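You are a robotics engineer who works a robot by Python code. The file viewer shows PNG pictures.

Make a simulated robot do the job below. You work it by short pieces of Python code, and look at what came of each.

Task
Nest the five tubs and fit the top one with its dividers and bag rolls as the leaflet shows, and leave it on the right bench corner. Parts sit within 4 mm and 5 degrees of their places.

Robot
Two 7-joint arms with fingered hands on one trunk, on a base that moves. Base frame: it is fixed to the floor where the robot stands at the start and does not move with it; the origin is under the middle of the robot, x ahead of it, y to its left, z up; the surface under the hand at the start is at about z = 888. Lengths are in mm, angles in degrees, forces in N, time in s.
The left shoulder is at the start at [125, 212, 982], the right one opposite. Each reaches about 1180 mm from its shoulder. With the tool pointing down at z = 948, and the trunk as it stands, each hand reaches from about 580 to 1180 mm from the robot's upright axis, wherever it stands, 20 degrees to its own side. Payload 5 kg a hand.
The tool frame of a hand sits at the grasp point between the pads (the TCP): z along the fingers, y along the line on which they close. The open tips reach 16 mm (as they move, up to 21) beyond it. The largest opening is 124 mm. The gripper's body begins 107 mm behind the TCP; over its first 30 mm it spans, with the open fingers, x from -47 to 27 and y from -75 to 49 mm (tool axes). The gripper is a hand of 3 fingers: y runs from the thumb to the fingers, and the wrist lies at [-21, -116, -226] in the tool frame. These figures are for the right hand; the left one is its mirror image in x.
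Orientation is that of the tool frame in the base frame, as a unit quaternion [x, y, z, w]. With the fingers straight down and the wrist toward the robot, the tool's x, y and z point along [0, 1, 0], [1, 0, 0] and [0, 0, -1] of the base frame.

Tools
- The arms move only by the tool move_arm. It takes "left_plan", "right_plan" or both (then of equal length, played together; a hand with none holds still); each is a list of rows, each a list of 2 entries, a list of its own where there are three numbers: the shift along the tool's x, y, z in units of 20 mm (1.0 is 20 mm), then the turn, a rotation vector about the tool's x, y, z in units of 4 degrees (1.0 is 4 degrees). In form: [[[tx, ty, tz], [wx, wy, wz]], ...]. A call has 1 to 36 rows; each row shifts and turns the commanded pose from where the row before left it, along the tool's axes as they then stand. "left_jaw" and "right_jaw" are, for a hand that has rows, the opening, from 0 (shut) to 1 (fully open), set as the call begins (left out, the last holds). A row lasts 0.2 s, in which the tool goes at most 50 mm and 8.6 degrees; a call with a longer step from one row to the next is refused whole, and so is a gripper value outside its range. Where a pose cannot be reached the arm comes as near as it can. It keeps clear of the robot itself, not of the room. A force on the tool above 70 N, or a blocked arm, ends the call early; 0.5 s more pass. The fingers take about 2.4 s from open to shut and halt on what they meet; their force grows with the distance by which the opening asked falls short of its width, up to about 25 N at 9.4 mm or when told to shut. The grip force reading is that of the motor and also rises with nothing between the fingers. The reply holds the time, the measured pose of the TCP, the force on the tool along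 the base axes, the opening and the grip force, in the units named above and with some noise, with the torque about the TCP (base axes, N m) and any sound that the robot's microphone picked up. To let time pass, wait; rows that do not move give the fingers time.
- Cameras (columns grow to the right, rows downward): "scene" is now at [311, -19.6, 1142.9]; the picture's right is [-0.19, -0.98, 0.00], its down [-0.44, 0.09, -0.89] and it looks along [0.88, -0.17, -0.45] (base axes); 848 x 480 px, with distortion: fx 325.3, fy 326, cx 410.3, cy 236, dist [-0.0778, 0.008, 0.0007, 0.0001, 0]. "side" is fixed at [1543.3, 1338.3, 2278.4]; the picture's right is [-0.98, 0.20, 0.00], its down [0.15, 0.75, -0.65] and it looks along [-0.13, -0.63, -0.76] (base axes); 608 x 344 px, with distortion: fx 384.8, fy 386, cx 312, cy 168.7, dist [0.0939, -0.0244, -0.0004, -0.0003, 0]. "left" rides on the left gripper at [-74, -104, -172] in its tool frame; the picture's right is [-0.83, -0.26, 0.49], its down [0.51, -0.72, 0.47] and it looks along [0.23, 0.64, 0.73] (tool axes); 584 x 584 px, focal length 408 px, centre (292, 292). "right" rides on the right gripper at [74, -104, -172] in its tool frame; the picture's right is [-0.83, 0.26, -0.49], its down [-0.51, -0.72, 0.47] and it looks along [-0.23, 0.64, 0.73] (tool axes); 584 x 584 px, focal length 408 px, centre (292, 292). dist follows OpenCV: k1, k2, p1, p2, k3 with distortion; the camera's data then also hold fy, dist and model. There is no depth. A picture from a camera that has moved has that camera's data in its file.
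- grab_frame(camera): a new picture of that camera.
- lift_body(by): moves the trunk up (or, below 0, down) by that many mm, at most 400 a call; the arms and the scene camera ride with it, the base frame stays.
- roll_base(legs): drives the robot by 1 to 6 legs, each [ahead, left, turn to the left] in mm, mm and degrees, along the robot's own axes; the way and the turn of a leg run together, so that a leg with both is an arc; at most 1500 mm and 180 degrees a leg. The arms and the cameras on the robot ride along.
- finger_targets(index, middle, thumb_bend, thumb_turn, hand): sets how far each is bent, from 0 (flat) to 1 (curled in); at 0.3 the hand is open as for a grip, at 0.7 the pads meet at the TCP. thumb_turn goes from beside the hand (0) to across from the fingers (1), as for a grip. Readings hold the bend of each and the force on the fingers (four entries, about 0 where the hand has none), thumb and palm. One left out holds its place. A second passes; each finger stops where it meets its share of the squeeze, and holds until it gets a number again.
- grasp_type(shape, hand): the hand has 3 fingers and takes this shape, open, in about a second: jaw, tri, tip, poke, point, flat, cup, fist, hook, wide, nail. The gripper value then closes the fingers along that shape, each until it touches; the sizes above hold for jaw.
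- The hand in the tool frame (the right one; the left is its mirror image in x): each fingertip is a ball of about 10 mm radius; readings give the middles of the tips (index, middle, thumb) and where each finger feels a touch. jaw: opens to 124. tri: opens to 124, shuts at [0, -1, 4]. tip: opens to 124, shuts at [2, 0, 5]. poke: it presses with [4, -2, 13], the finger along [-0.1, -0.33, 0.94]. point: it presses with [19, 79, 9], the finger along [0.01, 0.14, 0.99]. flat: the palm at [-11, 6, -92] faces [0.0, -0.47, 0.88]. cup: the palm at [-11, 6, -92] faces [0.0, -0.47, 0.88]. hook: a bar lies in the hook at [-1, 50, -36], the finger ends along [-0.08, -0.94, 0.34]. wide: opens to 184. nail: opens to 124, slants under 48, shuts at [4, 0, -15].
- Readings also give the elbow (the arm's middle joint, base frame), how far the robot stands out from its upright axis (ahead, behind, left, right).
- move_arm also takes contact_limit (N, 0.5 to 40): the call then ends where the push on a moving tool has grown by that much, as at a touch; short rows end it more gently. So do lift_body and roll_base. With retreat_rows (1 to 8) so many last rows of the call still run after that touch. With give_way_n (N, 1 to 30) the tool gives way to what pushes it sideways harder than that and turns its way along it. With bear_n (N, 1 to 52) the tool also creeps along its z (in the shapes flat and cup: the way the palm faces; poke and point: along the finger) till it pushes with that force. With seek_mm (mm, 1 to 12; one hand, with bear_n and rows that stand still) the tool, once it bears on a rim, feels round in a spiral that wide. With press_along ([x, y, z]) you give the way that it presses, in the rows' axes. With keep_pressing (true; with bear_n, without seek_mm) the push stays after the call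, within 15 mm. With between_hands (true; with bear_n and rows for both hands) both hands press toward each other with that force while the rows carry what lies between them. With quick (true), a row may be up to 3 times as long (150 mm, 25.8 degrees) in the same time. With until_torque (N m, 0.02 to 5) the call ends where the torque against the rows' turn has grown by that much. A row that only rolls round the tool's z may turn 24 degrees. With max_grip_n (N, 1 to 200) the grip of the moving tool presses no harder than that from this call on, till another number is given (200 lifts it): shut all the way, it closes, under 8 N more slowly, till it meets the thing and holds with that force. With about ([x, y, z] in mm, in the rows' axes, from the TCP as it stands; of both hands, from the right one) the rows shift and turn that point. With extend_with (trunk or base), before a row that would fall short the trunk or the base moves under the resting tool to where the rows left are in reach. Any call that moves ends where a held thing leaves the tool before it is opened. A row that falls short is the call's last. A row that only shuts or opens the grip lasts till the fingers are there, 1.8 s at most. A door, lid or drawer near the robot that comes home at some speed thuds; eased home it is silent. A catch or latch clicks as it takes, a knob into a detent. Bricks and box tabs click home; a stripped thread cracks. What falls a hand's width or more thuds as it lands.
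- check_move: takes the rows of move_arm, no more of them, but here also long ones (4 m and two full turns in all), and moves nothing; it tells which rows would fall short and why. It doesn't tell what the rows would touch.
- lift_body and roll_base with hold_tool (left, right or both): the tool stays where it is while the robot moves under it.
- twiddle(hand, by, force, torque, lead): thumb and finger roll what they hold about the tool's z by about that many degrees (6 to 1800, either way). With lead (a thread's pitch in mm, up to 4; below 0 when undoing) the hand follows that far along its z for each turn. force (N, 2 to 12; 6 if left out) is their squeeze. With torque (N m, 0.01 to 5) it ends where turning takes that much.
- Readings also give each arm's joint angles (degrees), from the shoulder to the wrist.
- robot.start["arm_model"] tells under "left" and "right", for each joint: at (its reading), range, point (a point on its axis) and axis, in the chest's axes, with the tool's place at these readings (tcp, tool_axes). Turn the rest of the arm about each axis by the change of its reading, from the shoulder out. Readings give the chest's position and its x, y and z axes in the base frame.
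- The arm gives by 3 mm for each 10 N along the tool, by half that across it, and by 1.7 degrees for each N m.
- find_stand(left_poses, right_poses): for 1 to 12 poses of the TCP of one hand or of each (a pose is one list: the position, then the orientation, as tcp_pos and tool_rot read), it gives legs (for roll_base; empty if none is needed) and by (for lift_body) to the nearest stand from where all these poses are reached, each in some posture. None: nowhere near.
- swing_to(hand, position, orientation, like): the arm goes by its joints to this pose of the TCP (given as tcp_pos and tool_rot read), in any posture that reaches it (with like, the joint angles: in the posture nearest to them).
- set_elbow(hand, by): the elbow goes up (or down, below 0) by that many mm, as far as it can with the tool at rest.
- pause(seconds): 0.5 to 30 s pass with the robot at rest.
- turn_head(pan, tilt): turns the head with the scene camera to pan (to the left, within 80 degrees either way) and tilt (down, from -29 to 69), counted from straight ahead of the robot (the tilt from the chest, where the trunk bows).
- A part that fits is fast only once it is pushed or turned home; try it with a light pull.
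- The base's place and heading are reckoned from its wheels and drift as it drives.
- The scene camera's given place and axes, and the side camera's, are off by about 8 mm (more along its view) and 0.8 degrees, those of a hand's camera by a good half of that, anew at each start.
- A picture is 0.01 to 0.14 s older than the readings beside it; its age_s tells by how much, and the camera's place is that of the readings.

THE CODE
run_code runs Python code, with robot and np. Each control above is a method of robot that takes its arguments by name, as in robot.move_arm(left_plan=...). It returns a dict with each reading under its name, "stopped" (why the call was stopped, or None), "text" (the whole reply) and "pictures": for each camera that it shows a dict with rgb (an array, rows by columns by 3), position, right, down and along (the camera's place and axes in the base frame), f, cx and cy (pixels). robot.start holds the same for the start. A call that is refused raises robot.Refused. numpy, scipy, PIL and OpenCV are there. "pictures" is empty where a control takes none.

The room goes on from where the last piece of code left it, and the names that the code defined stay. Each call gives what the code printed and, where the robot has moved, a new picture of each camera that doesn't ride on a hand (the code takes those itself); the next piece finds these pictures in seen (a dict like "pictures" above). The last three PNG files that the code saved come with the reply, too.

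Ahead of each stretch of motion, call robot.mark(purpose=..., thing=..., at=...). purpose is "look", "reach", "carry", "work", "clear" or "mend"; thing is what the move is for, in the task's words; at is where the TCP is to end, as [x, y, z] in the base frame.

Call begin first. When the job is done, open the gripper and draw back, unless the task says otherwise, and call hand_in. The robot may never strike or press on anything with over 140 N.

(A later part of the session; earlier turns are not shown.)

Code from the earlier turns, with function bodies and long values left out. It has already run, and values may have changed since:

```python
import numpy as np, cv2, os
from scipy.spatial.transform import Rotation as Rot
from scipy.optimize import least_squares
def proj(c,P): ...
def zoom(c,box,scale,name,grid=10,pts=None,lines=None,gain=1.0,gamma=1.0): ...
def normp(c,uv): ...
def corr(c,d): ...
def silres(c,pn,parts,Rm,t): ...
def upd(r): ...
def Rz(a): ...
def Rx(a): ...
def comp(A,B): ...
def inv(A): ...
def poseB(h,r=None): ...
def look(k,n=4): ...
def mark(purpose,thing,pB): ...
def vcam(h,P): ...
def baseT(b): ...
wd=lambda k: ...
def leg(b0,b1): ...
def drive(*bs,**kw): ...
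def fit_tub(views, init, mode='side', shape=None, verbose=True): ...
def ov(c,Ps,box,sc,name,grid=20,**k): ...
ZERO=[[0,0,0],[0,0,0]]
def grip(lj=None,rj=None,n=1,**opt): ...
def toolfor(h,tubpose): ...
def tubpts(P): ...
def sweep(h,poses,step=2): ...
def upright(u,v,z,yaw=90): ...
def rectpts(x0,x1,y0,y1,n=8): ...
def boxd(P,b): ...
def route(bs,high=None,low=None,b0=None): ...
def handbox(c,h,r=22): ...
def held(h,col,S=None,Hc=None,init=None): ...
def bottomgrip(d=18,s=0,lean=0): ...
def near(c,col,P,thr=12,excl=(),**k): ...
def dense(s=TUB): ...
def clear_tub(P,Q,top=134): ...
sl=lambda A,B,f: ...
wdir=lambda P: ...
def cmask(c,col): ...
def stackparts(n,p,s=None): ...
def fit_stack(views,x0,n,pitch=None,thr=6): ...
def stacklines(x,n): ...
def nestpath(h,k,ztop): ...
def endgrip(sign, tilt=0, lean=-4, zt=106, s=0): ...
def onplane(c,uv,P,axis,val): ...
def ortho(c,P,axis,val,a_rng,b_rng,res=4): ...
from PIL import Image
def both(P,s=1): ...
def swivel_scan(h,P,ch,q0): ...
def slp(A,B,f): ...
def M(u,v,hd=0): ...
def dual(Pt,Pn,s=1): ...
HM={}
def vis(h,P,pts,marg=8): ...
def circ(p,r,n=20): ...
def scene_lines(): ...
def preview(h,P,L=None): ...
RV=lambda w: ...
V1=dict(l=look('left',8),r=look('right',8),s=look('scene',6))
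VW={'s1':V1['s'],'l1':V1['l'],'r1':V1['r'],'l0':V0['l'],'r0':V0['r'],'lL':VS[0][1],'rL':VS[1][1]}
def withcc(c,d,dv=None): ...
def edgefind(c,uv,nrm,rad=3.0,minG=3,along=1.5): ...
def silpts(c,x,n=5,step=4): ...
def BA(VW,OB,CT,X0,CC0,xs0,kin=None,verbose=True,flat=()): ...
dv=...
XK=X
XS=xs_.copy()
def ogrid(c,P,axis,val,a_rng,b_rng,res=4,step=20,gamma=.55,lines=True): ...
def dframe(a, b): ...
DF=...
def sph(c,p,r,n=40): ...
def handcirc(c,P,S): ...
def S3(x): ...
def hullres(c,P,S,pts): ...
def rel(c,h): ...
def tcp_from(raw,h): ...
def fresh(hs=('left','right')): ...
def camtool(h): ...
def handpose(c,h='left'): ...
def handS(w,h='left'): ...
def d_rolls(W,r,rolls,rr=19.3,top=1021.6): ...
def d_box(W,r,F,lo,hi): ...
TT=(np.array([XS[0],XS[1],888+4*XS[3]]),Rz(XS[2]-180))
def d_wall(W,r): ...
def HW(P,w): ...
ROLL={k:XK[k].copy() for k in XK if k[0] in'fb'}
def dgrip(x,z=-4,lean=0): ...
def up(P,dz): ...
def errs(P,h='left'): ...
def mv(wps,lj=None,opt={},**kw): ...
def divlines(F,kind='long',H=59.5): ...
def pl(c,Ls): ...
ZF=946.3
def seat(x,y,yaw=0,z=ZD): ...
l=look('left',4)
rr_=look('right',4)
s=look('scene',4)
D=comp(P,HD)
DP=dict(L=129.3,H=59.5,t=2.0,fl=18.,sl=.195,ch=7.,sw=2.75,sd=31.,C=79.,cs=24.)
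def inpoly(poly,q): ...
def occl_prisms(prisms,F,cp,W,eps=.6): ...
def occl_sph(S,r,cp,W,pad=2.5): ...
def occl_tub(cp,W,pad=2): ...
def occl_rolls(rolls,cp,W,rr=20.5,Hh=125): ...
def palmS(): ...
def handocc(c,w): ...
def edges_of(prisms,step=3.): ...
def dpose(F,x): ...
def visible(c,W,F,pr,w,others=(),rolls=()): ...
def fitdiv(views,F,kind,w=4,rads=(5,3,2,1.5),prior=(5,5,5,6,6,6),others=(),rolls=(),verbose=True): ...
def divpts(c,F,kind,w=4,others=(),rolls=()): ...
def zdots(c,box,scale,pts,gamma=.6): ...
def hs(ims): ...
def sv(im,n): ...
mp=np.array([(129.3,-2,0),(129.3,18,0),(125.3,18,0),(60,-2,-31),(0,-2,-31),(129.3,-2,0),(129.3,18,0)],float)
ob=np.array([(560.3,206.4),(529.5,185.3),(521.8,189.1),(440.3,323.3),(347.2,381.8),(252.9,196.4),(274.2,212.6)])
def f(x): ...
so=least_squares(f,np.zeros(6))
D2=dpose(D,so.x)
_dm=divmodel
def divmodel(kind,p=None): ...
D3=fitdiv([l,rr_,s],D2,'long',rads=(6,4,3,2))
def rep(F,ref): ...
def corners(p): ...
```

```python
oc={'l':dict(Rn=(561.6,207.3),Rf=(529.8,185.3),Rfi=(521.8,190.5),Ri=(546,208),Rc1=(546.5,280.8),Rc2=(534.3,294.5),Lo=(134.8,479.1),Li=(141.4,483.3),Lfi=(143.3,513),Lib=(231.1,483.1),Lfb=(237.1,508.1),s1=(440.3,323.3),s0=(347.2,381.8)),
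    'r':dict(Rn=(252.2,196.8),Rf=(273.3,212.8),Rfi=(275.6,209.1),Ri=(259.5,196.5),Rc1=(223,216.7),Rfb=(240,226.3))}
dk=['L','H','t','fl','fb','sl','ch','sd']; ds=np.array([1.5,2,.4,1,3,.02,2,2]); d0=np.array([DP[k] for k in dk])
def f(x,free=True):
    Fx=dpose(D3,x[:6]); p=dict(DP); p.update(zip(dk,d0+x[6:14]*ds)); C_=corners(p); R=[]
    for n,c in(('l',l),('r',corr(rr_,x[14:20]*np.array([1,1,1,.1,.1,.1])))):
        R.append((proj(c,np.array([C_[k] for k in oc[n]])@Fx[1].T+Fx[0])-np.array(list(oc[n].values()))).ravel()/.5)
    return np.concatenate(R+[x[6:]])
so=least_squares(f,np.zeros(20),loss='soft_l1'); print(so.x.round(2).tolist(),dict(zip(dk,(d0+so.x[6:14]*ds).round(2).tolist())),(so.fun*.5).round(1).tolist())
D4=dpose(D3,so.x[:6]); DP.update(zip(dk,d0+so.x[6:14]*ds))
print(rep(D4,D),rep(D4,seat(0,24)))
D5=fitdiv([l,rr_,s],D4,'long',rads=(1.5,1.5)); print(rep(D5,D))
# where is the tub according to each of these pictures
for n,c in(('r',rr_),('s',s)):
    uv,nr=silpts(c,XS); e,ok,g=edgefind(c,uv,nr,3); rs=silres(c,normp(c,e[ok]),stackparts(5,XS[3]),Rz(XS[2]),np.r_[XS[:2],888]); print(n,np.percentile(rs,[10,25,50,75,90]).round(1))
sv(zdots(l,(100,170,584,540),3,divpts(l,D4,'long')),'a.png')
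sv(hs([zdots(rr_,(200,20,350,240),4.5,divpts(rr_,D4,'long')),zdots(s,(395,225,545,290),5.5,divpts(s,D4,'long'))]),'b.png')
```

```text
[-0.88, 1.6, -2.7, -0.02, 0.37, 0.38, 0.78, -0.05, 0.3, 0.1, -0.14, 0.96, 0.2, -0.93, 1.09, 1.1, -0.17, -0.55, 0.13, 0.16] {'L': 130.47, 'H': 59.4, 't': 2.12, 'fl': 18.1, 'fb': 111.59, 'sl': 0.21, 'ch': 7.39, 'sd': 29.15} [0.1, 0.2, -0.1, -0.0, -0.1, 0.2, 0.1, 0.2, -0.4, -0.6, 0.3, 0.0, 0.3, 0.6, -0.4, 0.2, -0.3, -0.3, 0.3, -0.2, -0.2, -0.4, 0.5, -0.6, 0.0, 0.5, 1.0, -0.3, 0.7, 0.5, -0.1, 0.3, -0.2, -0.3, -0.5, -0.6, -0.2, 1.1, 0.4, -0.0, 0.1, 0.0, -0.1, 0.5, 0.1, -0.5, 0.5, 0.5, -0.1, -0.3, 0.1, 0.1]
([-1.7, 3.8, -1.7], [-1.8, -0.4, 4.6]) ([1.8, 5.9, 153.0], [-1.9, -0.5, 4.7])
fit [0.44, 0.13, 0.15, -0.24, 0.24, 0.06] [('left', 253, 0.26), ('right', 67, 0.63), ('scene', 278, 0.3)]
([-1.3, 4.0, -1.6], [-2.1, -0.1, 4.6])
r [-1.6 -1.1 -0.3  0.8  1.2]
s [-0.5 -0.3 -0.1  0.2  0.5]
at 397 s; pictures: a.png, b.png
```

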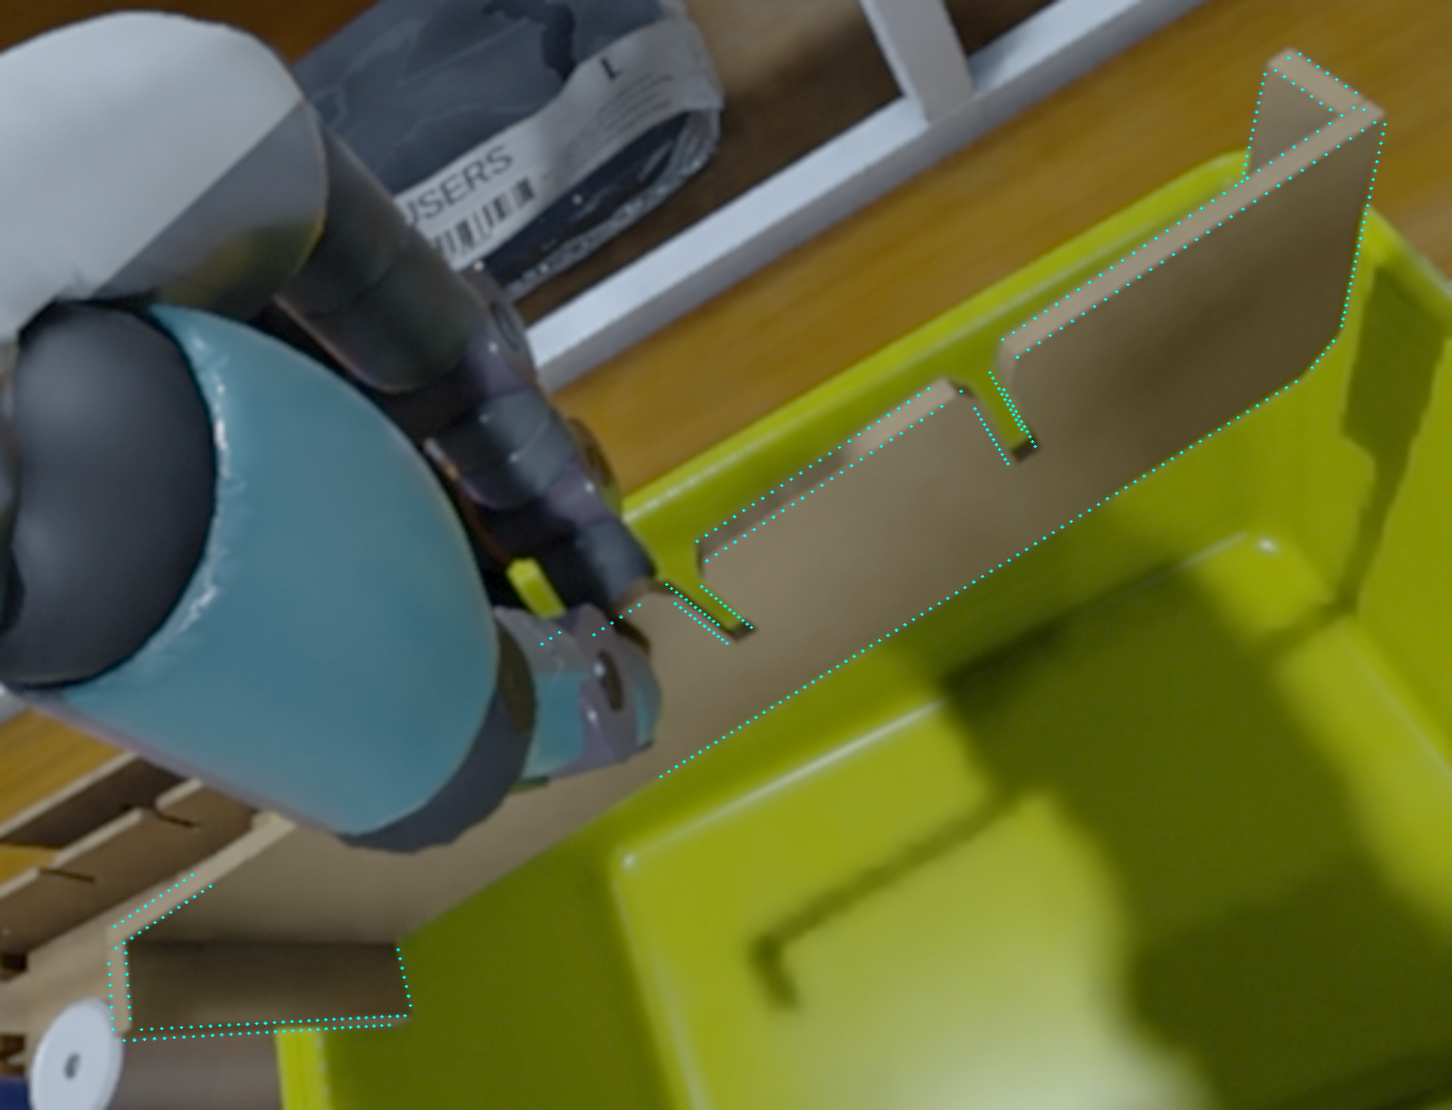

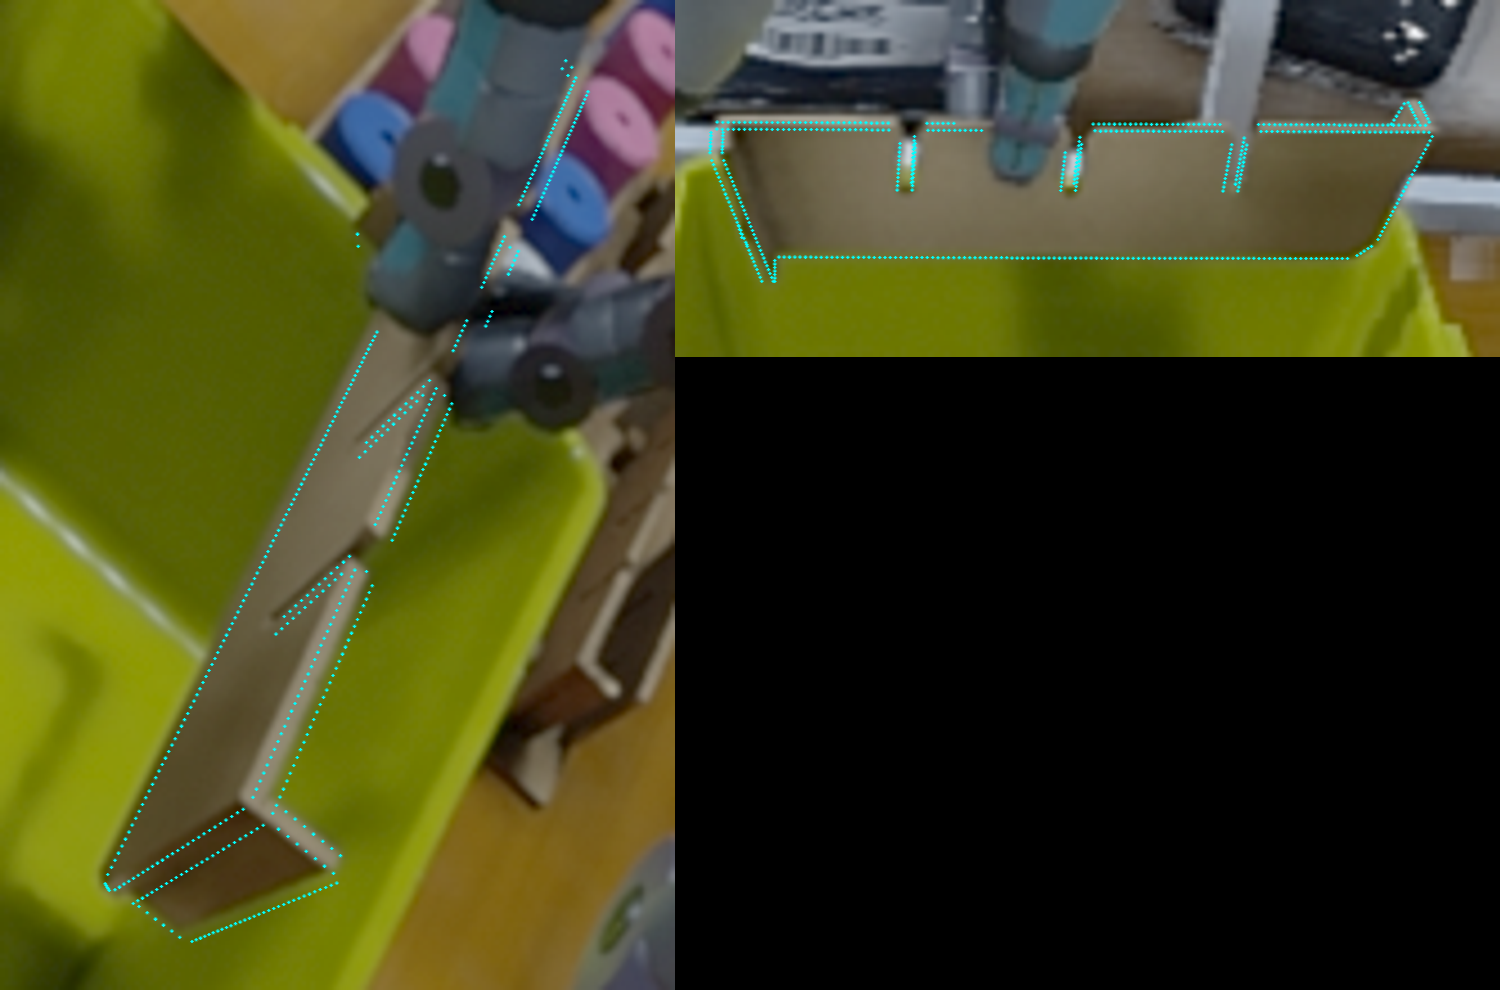

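```python
def tie(c,extra=None,sig=(1.5,1.5,1.5,.2,.2,.2),verbose=False,w=4):
    x=np.zeros(6); sig=np.array(sig)
    for rad in(3,2):
        cc_=corr(c,x); uv,nr=silpts(cc_,XS); e,ok,g=edgefind(c,uv,nr,rad); pn=normp(c,e[ok])
        def f(x):
            cc_=corr(c,x); R=[silres(cc_,pn,stackparts(5,XS[3]),Rz(XS[2]),np.r_[XS[:2],888])/.5,x/sig*2]
            if extra: R.append((proj(cc_,np.array([XK[k] for k in extra]))-np.array(list(extra.values()))).ravel()/.4)
            return np.concatenate(R)
        x=least_squares(f,x,loss='cauchy').x
    if verbose: print('tie',c['k'],x.round(2).tolist(),np.percentile(np.abs(f(x)[:len(pn)]*.5),[50,90]).round(2))
    return corr(c,x)
print(np.array(rr_['raw']['position'])-np.array(V1['r']['raw']['position']),np.array(s['raw']['position'])-np.array(V1['s']['raw']['position']),dv['r1'],dv['s1'])
rt=tie(rr_,verbose=True); st_=tie(s,verbose=True)
DP.update(L=129.4,H=59.2,t=2.05,fl=18,fb=110.8,sl=.21,ch=7.3,sd=30)
def f(x):
    Fx=dpose(D3,x[:6]); C_=corners(DP)
    return np.concatenate([(proj(c,np.array([C_[k] for k in oc[n]])@Fx[1].T+Fx[0])-np.array(list(oc[n].values()))).ravel()/.5 for n,c in(('l',l),('r',rt))])
so=least_squares(f,np.zeros(6),loss='soft_l1'); D4=dpose(D3,so.x); print(rep(D4,D),(so.fun*.5).round(1).tolist())
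D5=fitdiv([l,rt,st_],D4,'long',rads=(2,1.5)); print(rep(D5,D),rep(D5,seat(0,24)))
sv(hs([zdots(rt,(200,20,350,240),4.5,divpts(rt,D5,'long')),zdots(st_,(395,225,545,290),5.5,divpts(st_,D5,'long'))]),'b.png')
```

```text
[-0.1  0.2 -0.3] [-0.6  0.4  0.4] [ 0.   0.3 -0.  -0.1  0.  -0. ] [-0. -0. -0. -0.  0. -0.]
tie right [0.14, 2.06, -0.97, 0.11, 0.1, -0.11] [0.3 0.8]
tie scene [0.01, -0.06, -0.65, 0.02, 0.01, -0.01] [0.2 0.9]
([-0.6, 3.3, -0.7], [-1.9, 0.1, 4.8]) [0.1, 0.3, -0.1, 0.5, 0.2, 0.5, 0.5, 0.3, -0.6, -0.3, 0.3, 0.1, 0.3, 0.4, -0.4, -0.2, -0.3, -0.5, 0.2, 0.0, -0.2, -0.0, 2.3, -0.7, 1.6, 0.5, 1.9, -0.2, 1.3, 0.3, 0.5, 0.3, 0.6, -0.2, 0.4, -0.9, 0.5, 0.6]
fit [0.07, -0.08, 0.44, -0.29, -0.02, -0.1] [('left', 261, 0.29), ('right', 253, 0.52), ('scene', 314, 0.21)]
([-0.6, 3.2, -0.3], [-2.2, 0.1, 4.7]) ([2.9, 5.4, 154.5], [-2.3, -0.1, 4.9])
at 397 s; pictures: b.png
```

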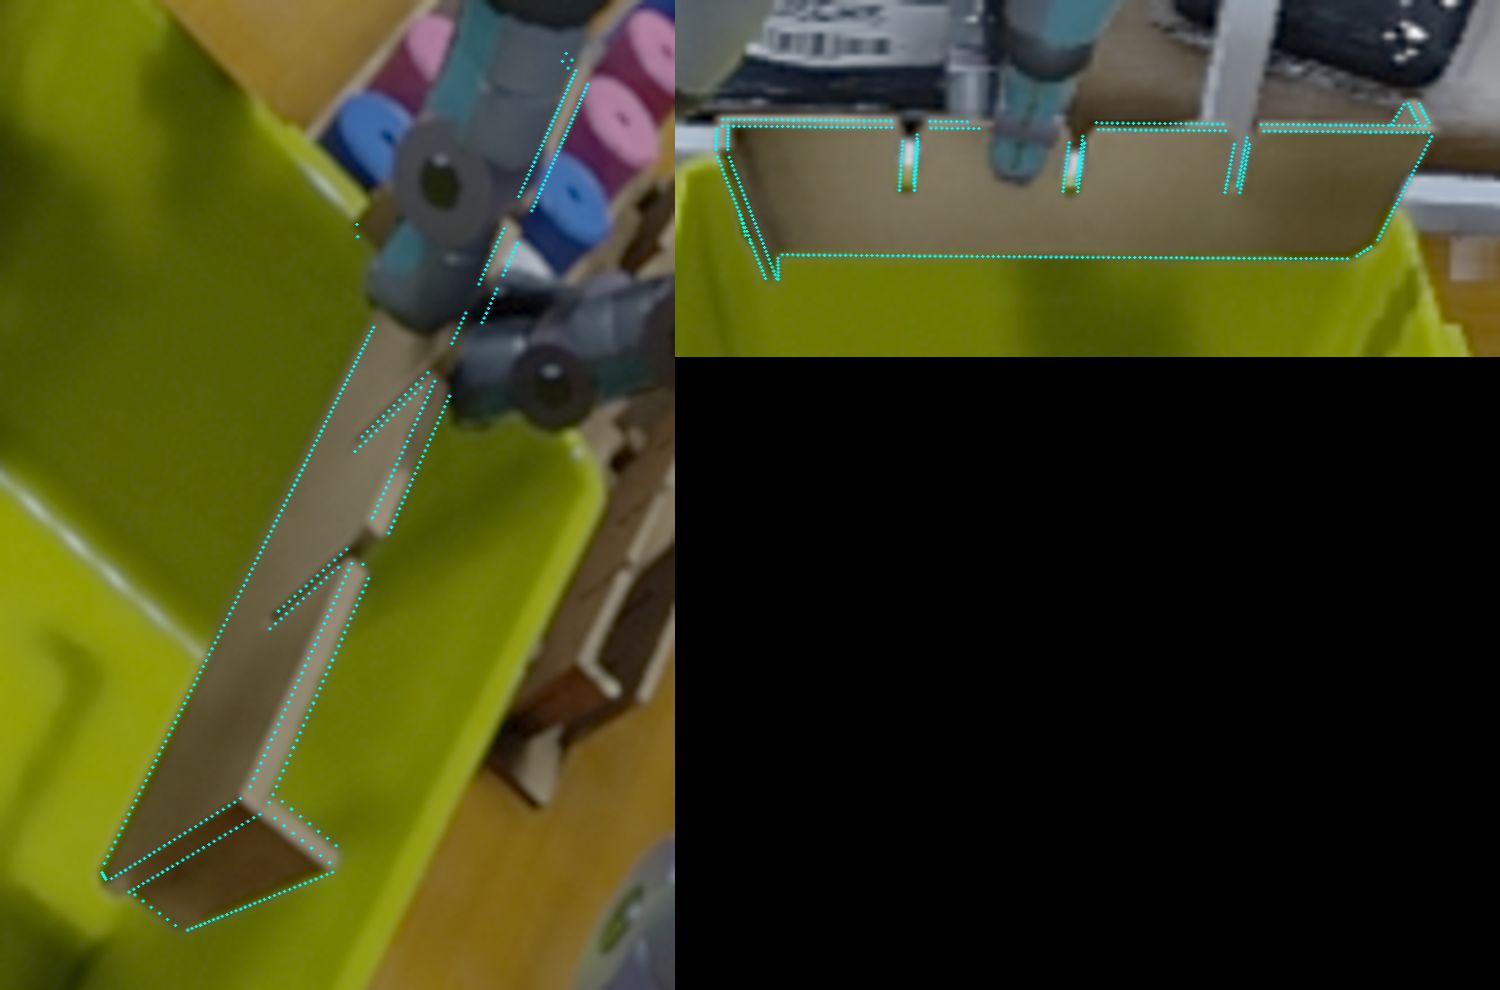

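```python
HD=comp(inv(handpose(l)),D5); YL=23.8; ZD=ZF+DP['H']
T1=comp(seat(0,YL,z=ZD),inv(HD)); print(T1[0],d_wall(*HW(T1,14)))
mark('carry','long divider',T1[0])
r=mv([up(T1,90),(*up(T1,9),.6)])
def see(n=4):
    fresh(('left',)); return look('left',n),tie(look('right',n)),tie(look('scene',n))
def showdiv(V,F,kind,w=4,others=(),rolls=(),lbox=(100,170,584,584)):
    l,rr_,s=V; pts=lambda c:np.concatenate([divpts(c,F,kind,w,others,rolls)]+[divpts(c,Fo,ko,w,[(kind,F)]+[o for o in others if o[1] is not Fo],rolls) for ko,Fo in others])
    sv(zdots(l,lbox,2.6,pts(l)),'a.png'); sv(hs([zdots(rr_,(40,0,345,300),3.2,pts(rr_)),zdots(s,(380,225,555,345),4.5,pts(s))]),'b.png')
V=see(); D=comp(handpose(V[0]),HD); D5=fitdiv(V,D,'long',rads=(3,2,1.5),prior=(2,2,2,2,2,2)); print(rep(D5,D),rep(D5,seat(0,YL,z=ZD)))
showdiv(V,D5,'long')
```

```text
[ 771.8  822.6 1004.9] 11.008539724252685
stop: None | t 398.8 | err [-2.3, 2.3, -1.5] [0.3, 0.27, 0.12] | F [0.7, 0.2, -0.1] w 0.0 ff [6.9, 5.4, 0.1, 0.1, 12.3, 0.1] {}
fit [0.35, 0.24, -0.34, 0.08, 0.27, 0.33] [('left', 234, 0.21), ('right', 199, 0.31), ('scene', 262, 0.19)]
([0.4, 0.2, -0.3], [0.1, 0.3, 0.3]) ([-2.0, -2.0, 7.0], [-0.2, 0.6, 0.5])
at 399 s; pictures: scene, side, a.png, b.png
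```

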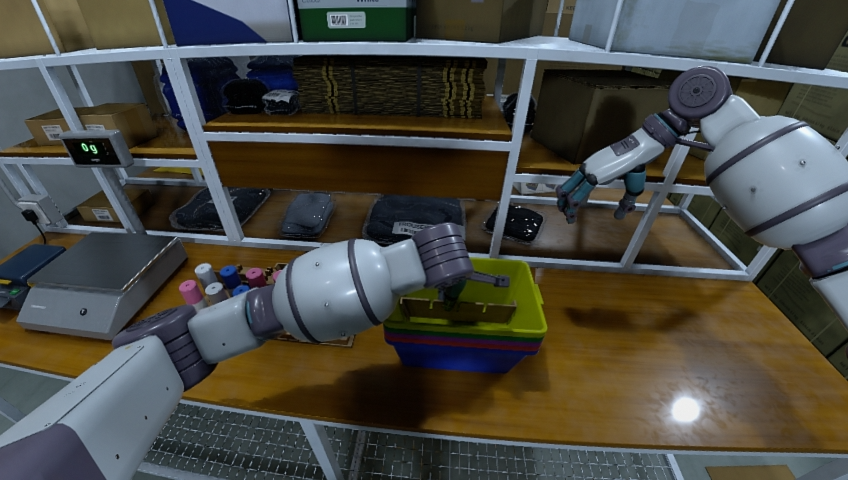

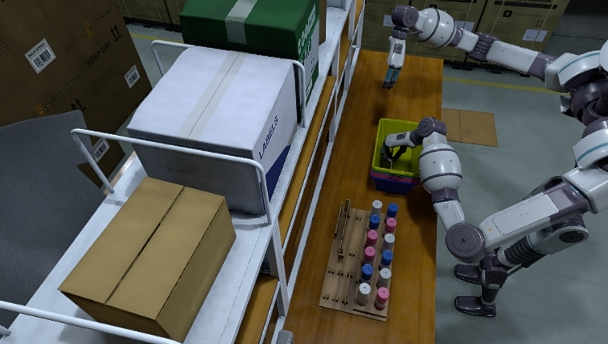

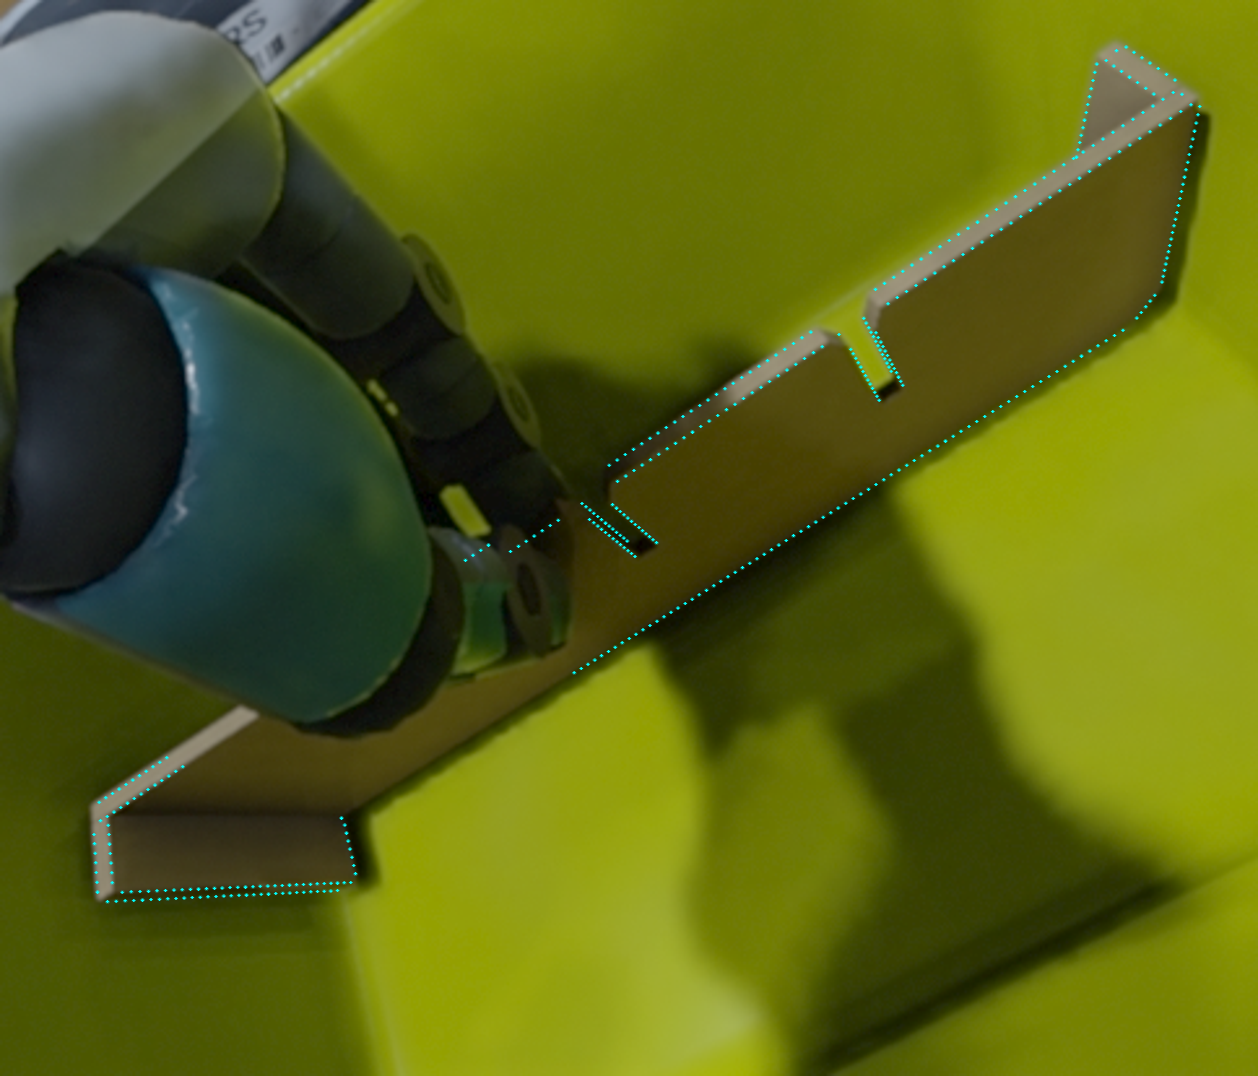

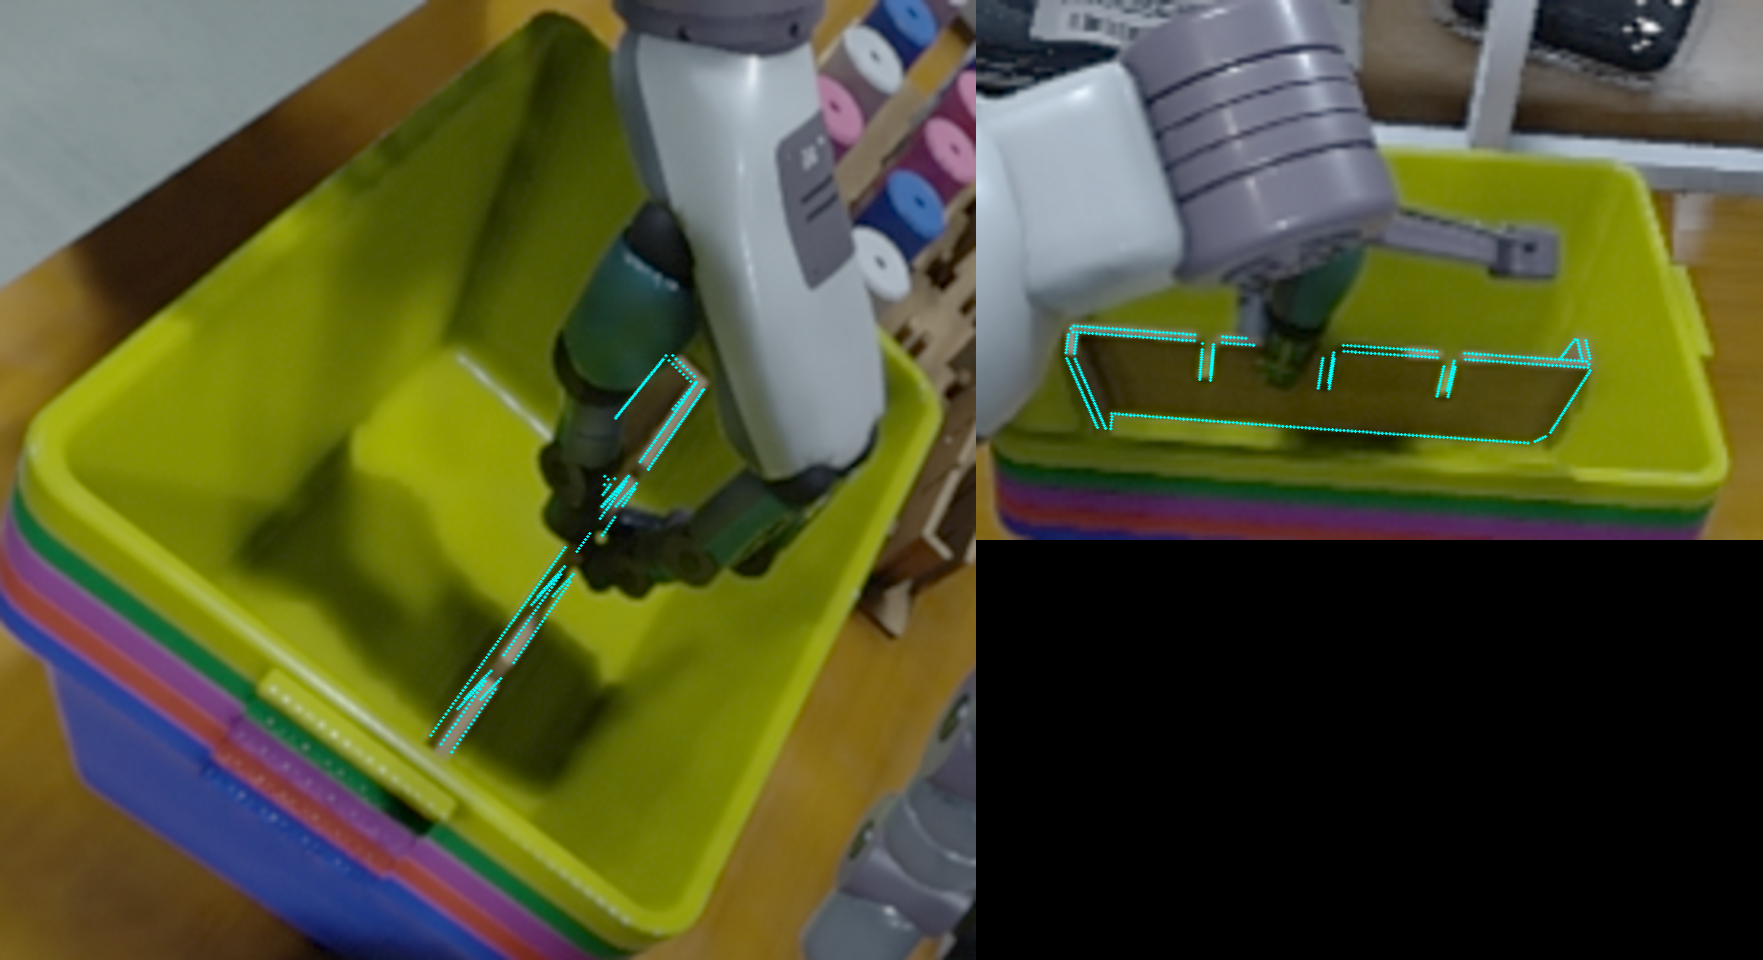

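```python
HD=comp(inv(handpose(V[0])),D5); T1=comp(seat(0,YL,z=ZD),inv(HD))
r=mv([up(T1,4),up(T1,-4)],v=2.5,blend=0,opt=dict(contact_limit=2))
V=see(); D=comp(handpose(V[0]),HD); D5=fitdiv(V,D,'long',rads=(3,2,1.5),prior=(2,2,2,2,2,2)); print(rep(D5,D),rep(D5,seat(0,YL,z=ZD)))
showdiv(V,D5,'long')
```

```text
stop: stopped in row 5 (left hand): the force on the tool changed by as much as was asked; the commanded pose now lies on the row's line, as far along as the tool got | t 400.6 | err [-1.1, 0.5, 3.6] [-0.38, 0.05, -0.1] | F [-0.1, 0.3, 0.6] w 0.0 ff [7.0, 5.6, 0.1, 0.0, 12.9, 0.1] {}
fit [0.18, -0.09, 0.17, 0.02, 0.24, 0.09] [('left', 216, 0.19), ('right', 189, 0.39), ('scene', 276, 0.28)]
([0.2, -0.1, 0.2], [0.0, 0.2, 0.1]) ([-0.3, -1.2, -0.1], [-0.0, -0.1, -0.0])
at 401 s; pictures: scene, side, a.png, b.png
```

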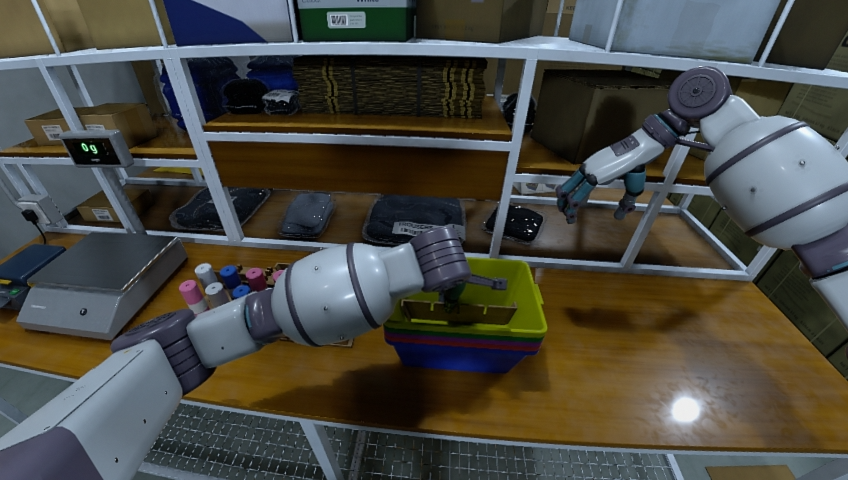

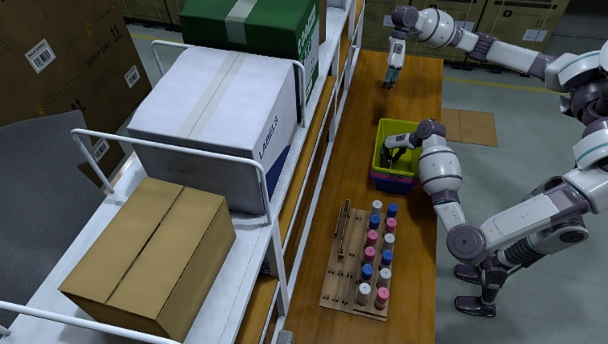

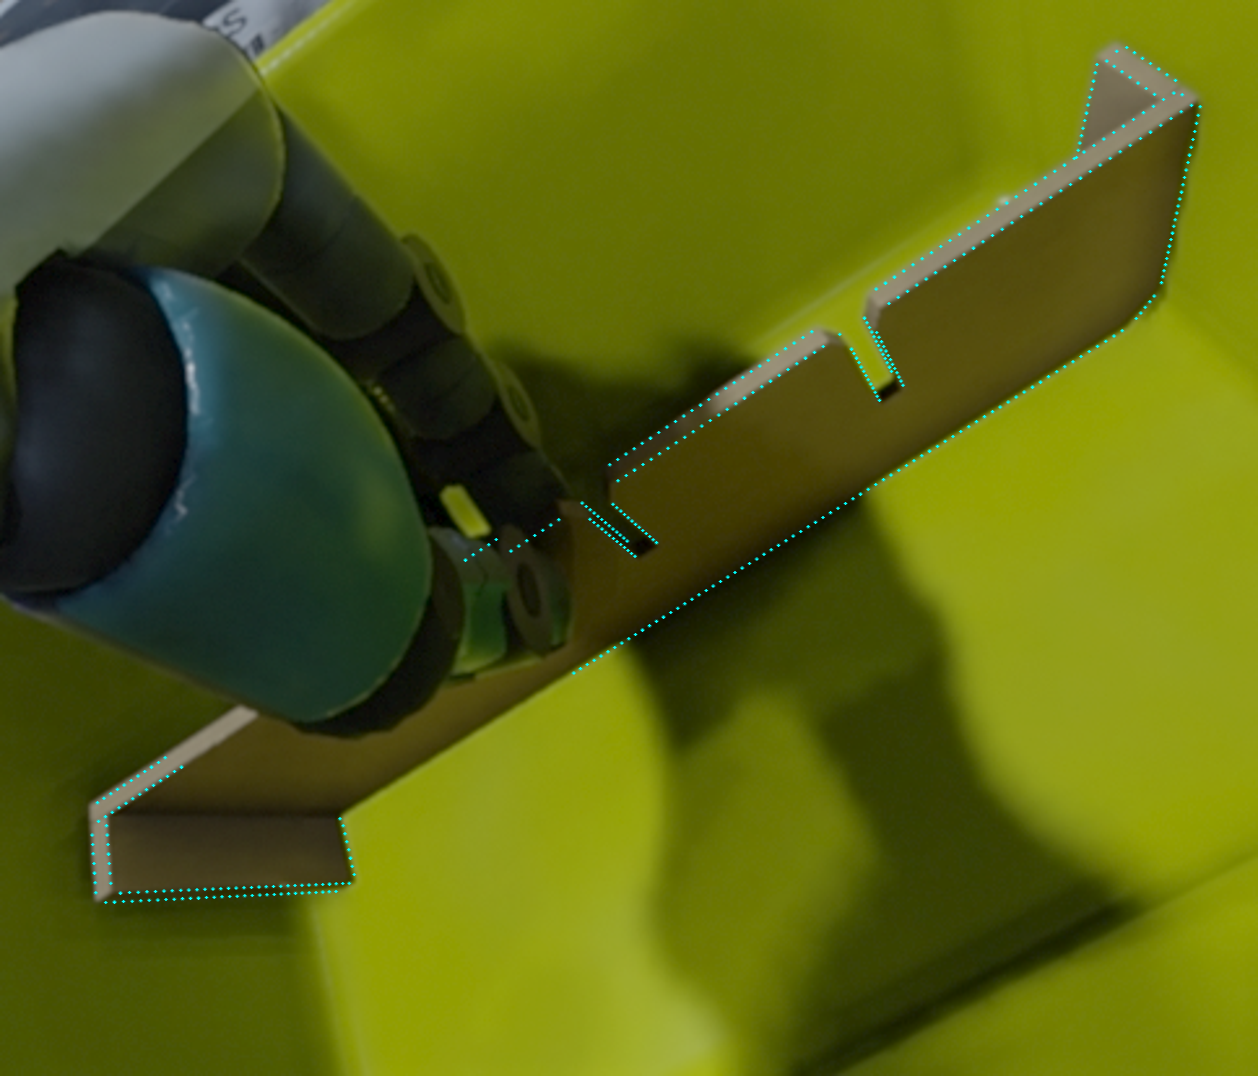

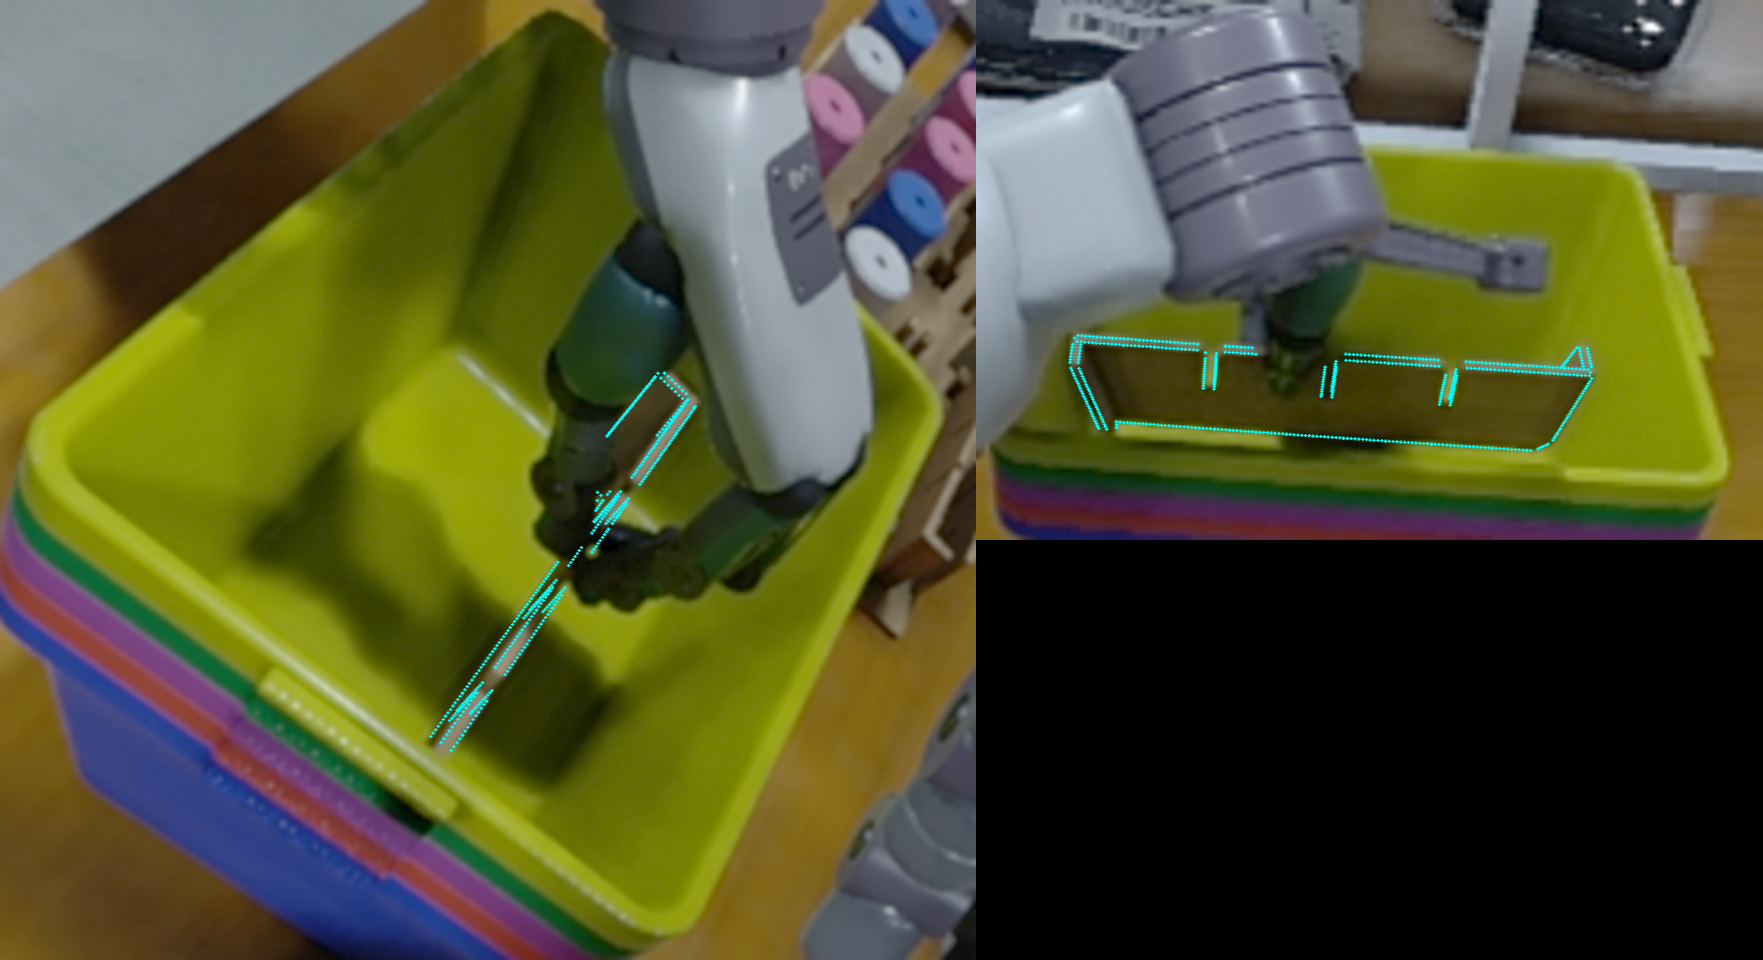

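```python
G2=comp(DF['L2'],dgrip(-84,-5,0)); T2=comp(seat(0,-YL,z=ZD),dgrip(-84,-5,0)); print(G2[0],d_wall(*HW(T2,16)),d_wall(*HW((T2[0],T2[1]@Rx(-3)),16)))
fresh(); Gh=poseB('left')
mark('clear','long divider',Gh[0]+[0,0,110])
r=upd(robot.move_arm(left_plan=[ZERO],left_jaw=.13)); print(r['left_grip_width'],r['left_finger forces'])
V=see(); D6=fitdiv(V,D5,'long',w=16,rads=(3,2,1.5),prior=(2,2,2,2,2,2)); print(rep(D6,seat(0,YL,z=ZD)))
PLACED=[('long',D6)]
mark('reach','long divider',G2[0])
r=mv([(*up(Gh,25),.5),up(Gh,118),(np.array([830,1030,1125.]),G2[1]),up(G2,125),up(G2,70),(*up(G2,28),.6)])
l=look('left',4); V=see(); D7=fitdiv(V[1:],D6,'long',w=16,rads=(3,2,1.5),prior=(2,2,1,1,1,2)); print(rep(D7,seat(0,YL,z=ZD)))
F2=fitdiv([l],DF['L2'],'long',w=16,rads=(4,3,2,1.5),prior=(2,2,.5,1,.5,1),rolls=list(ROLL.values())); print(rep(F2,DF['L2']))
sv(zdots(l,(100,100,584,584),2.6,np.r_[divpts(l,F2,'long',16),divpts(l,DF['C'],'cross',16,[('long',F2)])]),'a.png')
sv(hs([zdots(V[1],(40,0,345,300),3.2,divpts(V[1],D7,'long')),zdots(V[2],(380,225,555,345),4.5,divpts(V[2],D7,'long'))]),'b.png')
```

```text
[ 900.4 1259.7  952.2] 9.400750047173378 5.82388600315619
18.1 [0.1, 0.2, 0.0, 0.0, 0.0, 0.0]
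fit [0.04, -0.15, 0.21, 0.16, -0.1, -0.06] [('left', 214, 0.25), ('right', 226, 0.36), ('scene', 276, 0.3)]
([-0.3, -1.4, 0.1], [0.1, -0.2, -0.1])
stop: None | t 405.8 | err [2.7, -0.9, 1.8] [-0.01, -0.2, -0.14] | F [-0.3, 0.5, 0.5] w 18.2 ff [0.0, 0.0, 0.0, 0.0, 0.1, 0.0] {}
fit [0.74, 0.11, -1.08, 0.22, 0.22, -0.05] [('right', 265, 0.23), ('scene', 306, 0.12)]
([0.5, -1.3, -1.0], [0.3, -0.0, -0.1])
fit [-2.04, -1.0, 0.0, 4.11, 0.03, -0.8] [('left', 106, 0.09)]
([-2.0, -1.0, 0.0], [4.1, 0.0, -0.8])
at 406 s; pictures: scene, side, a.png, b.png
```

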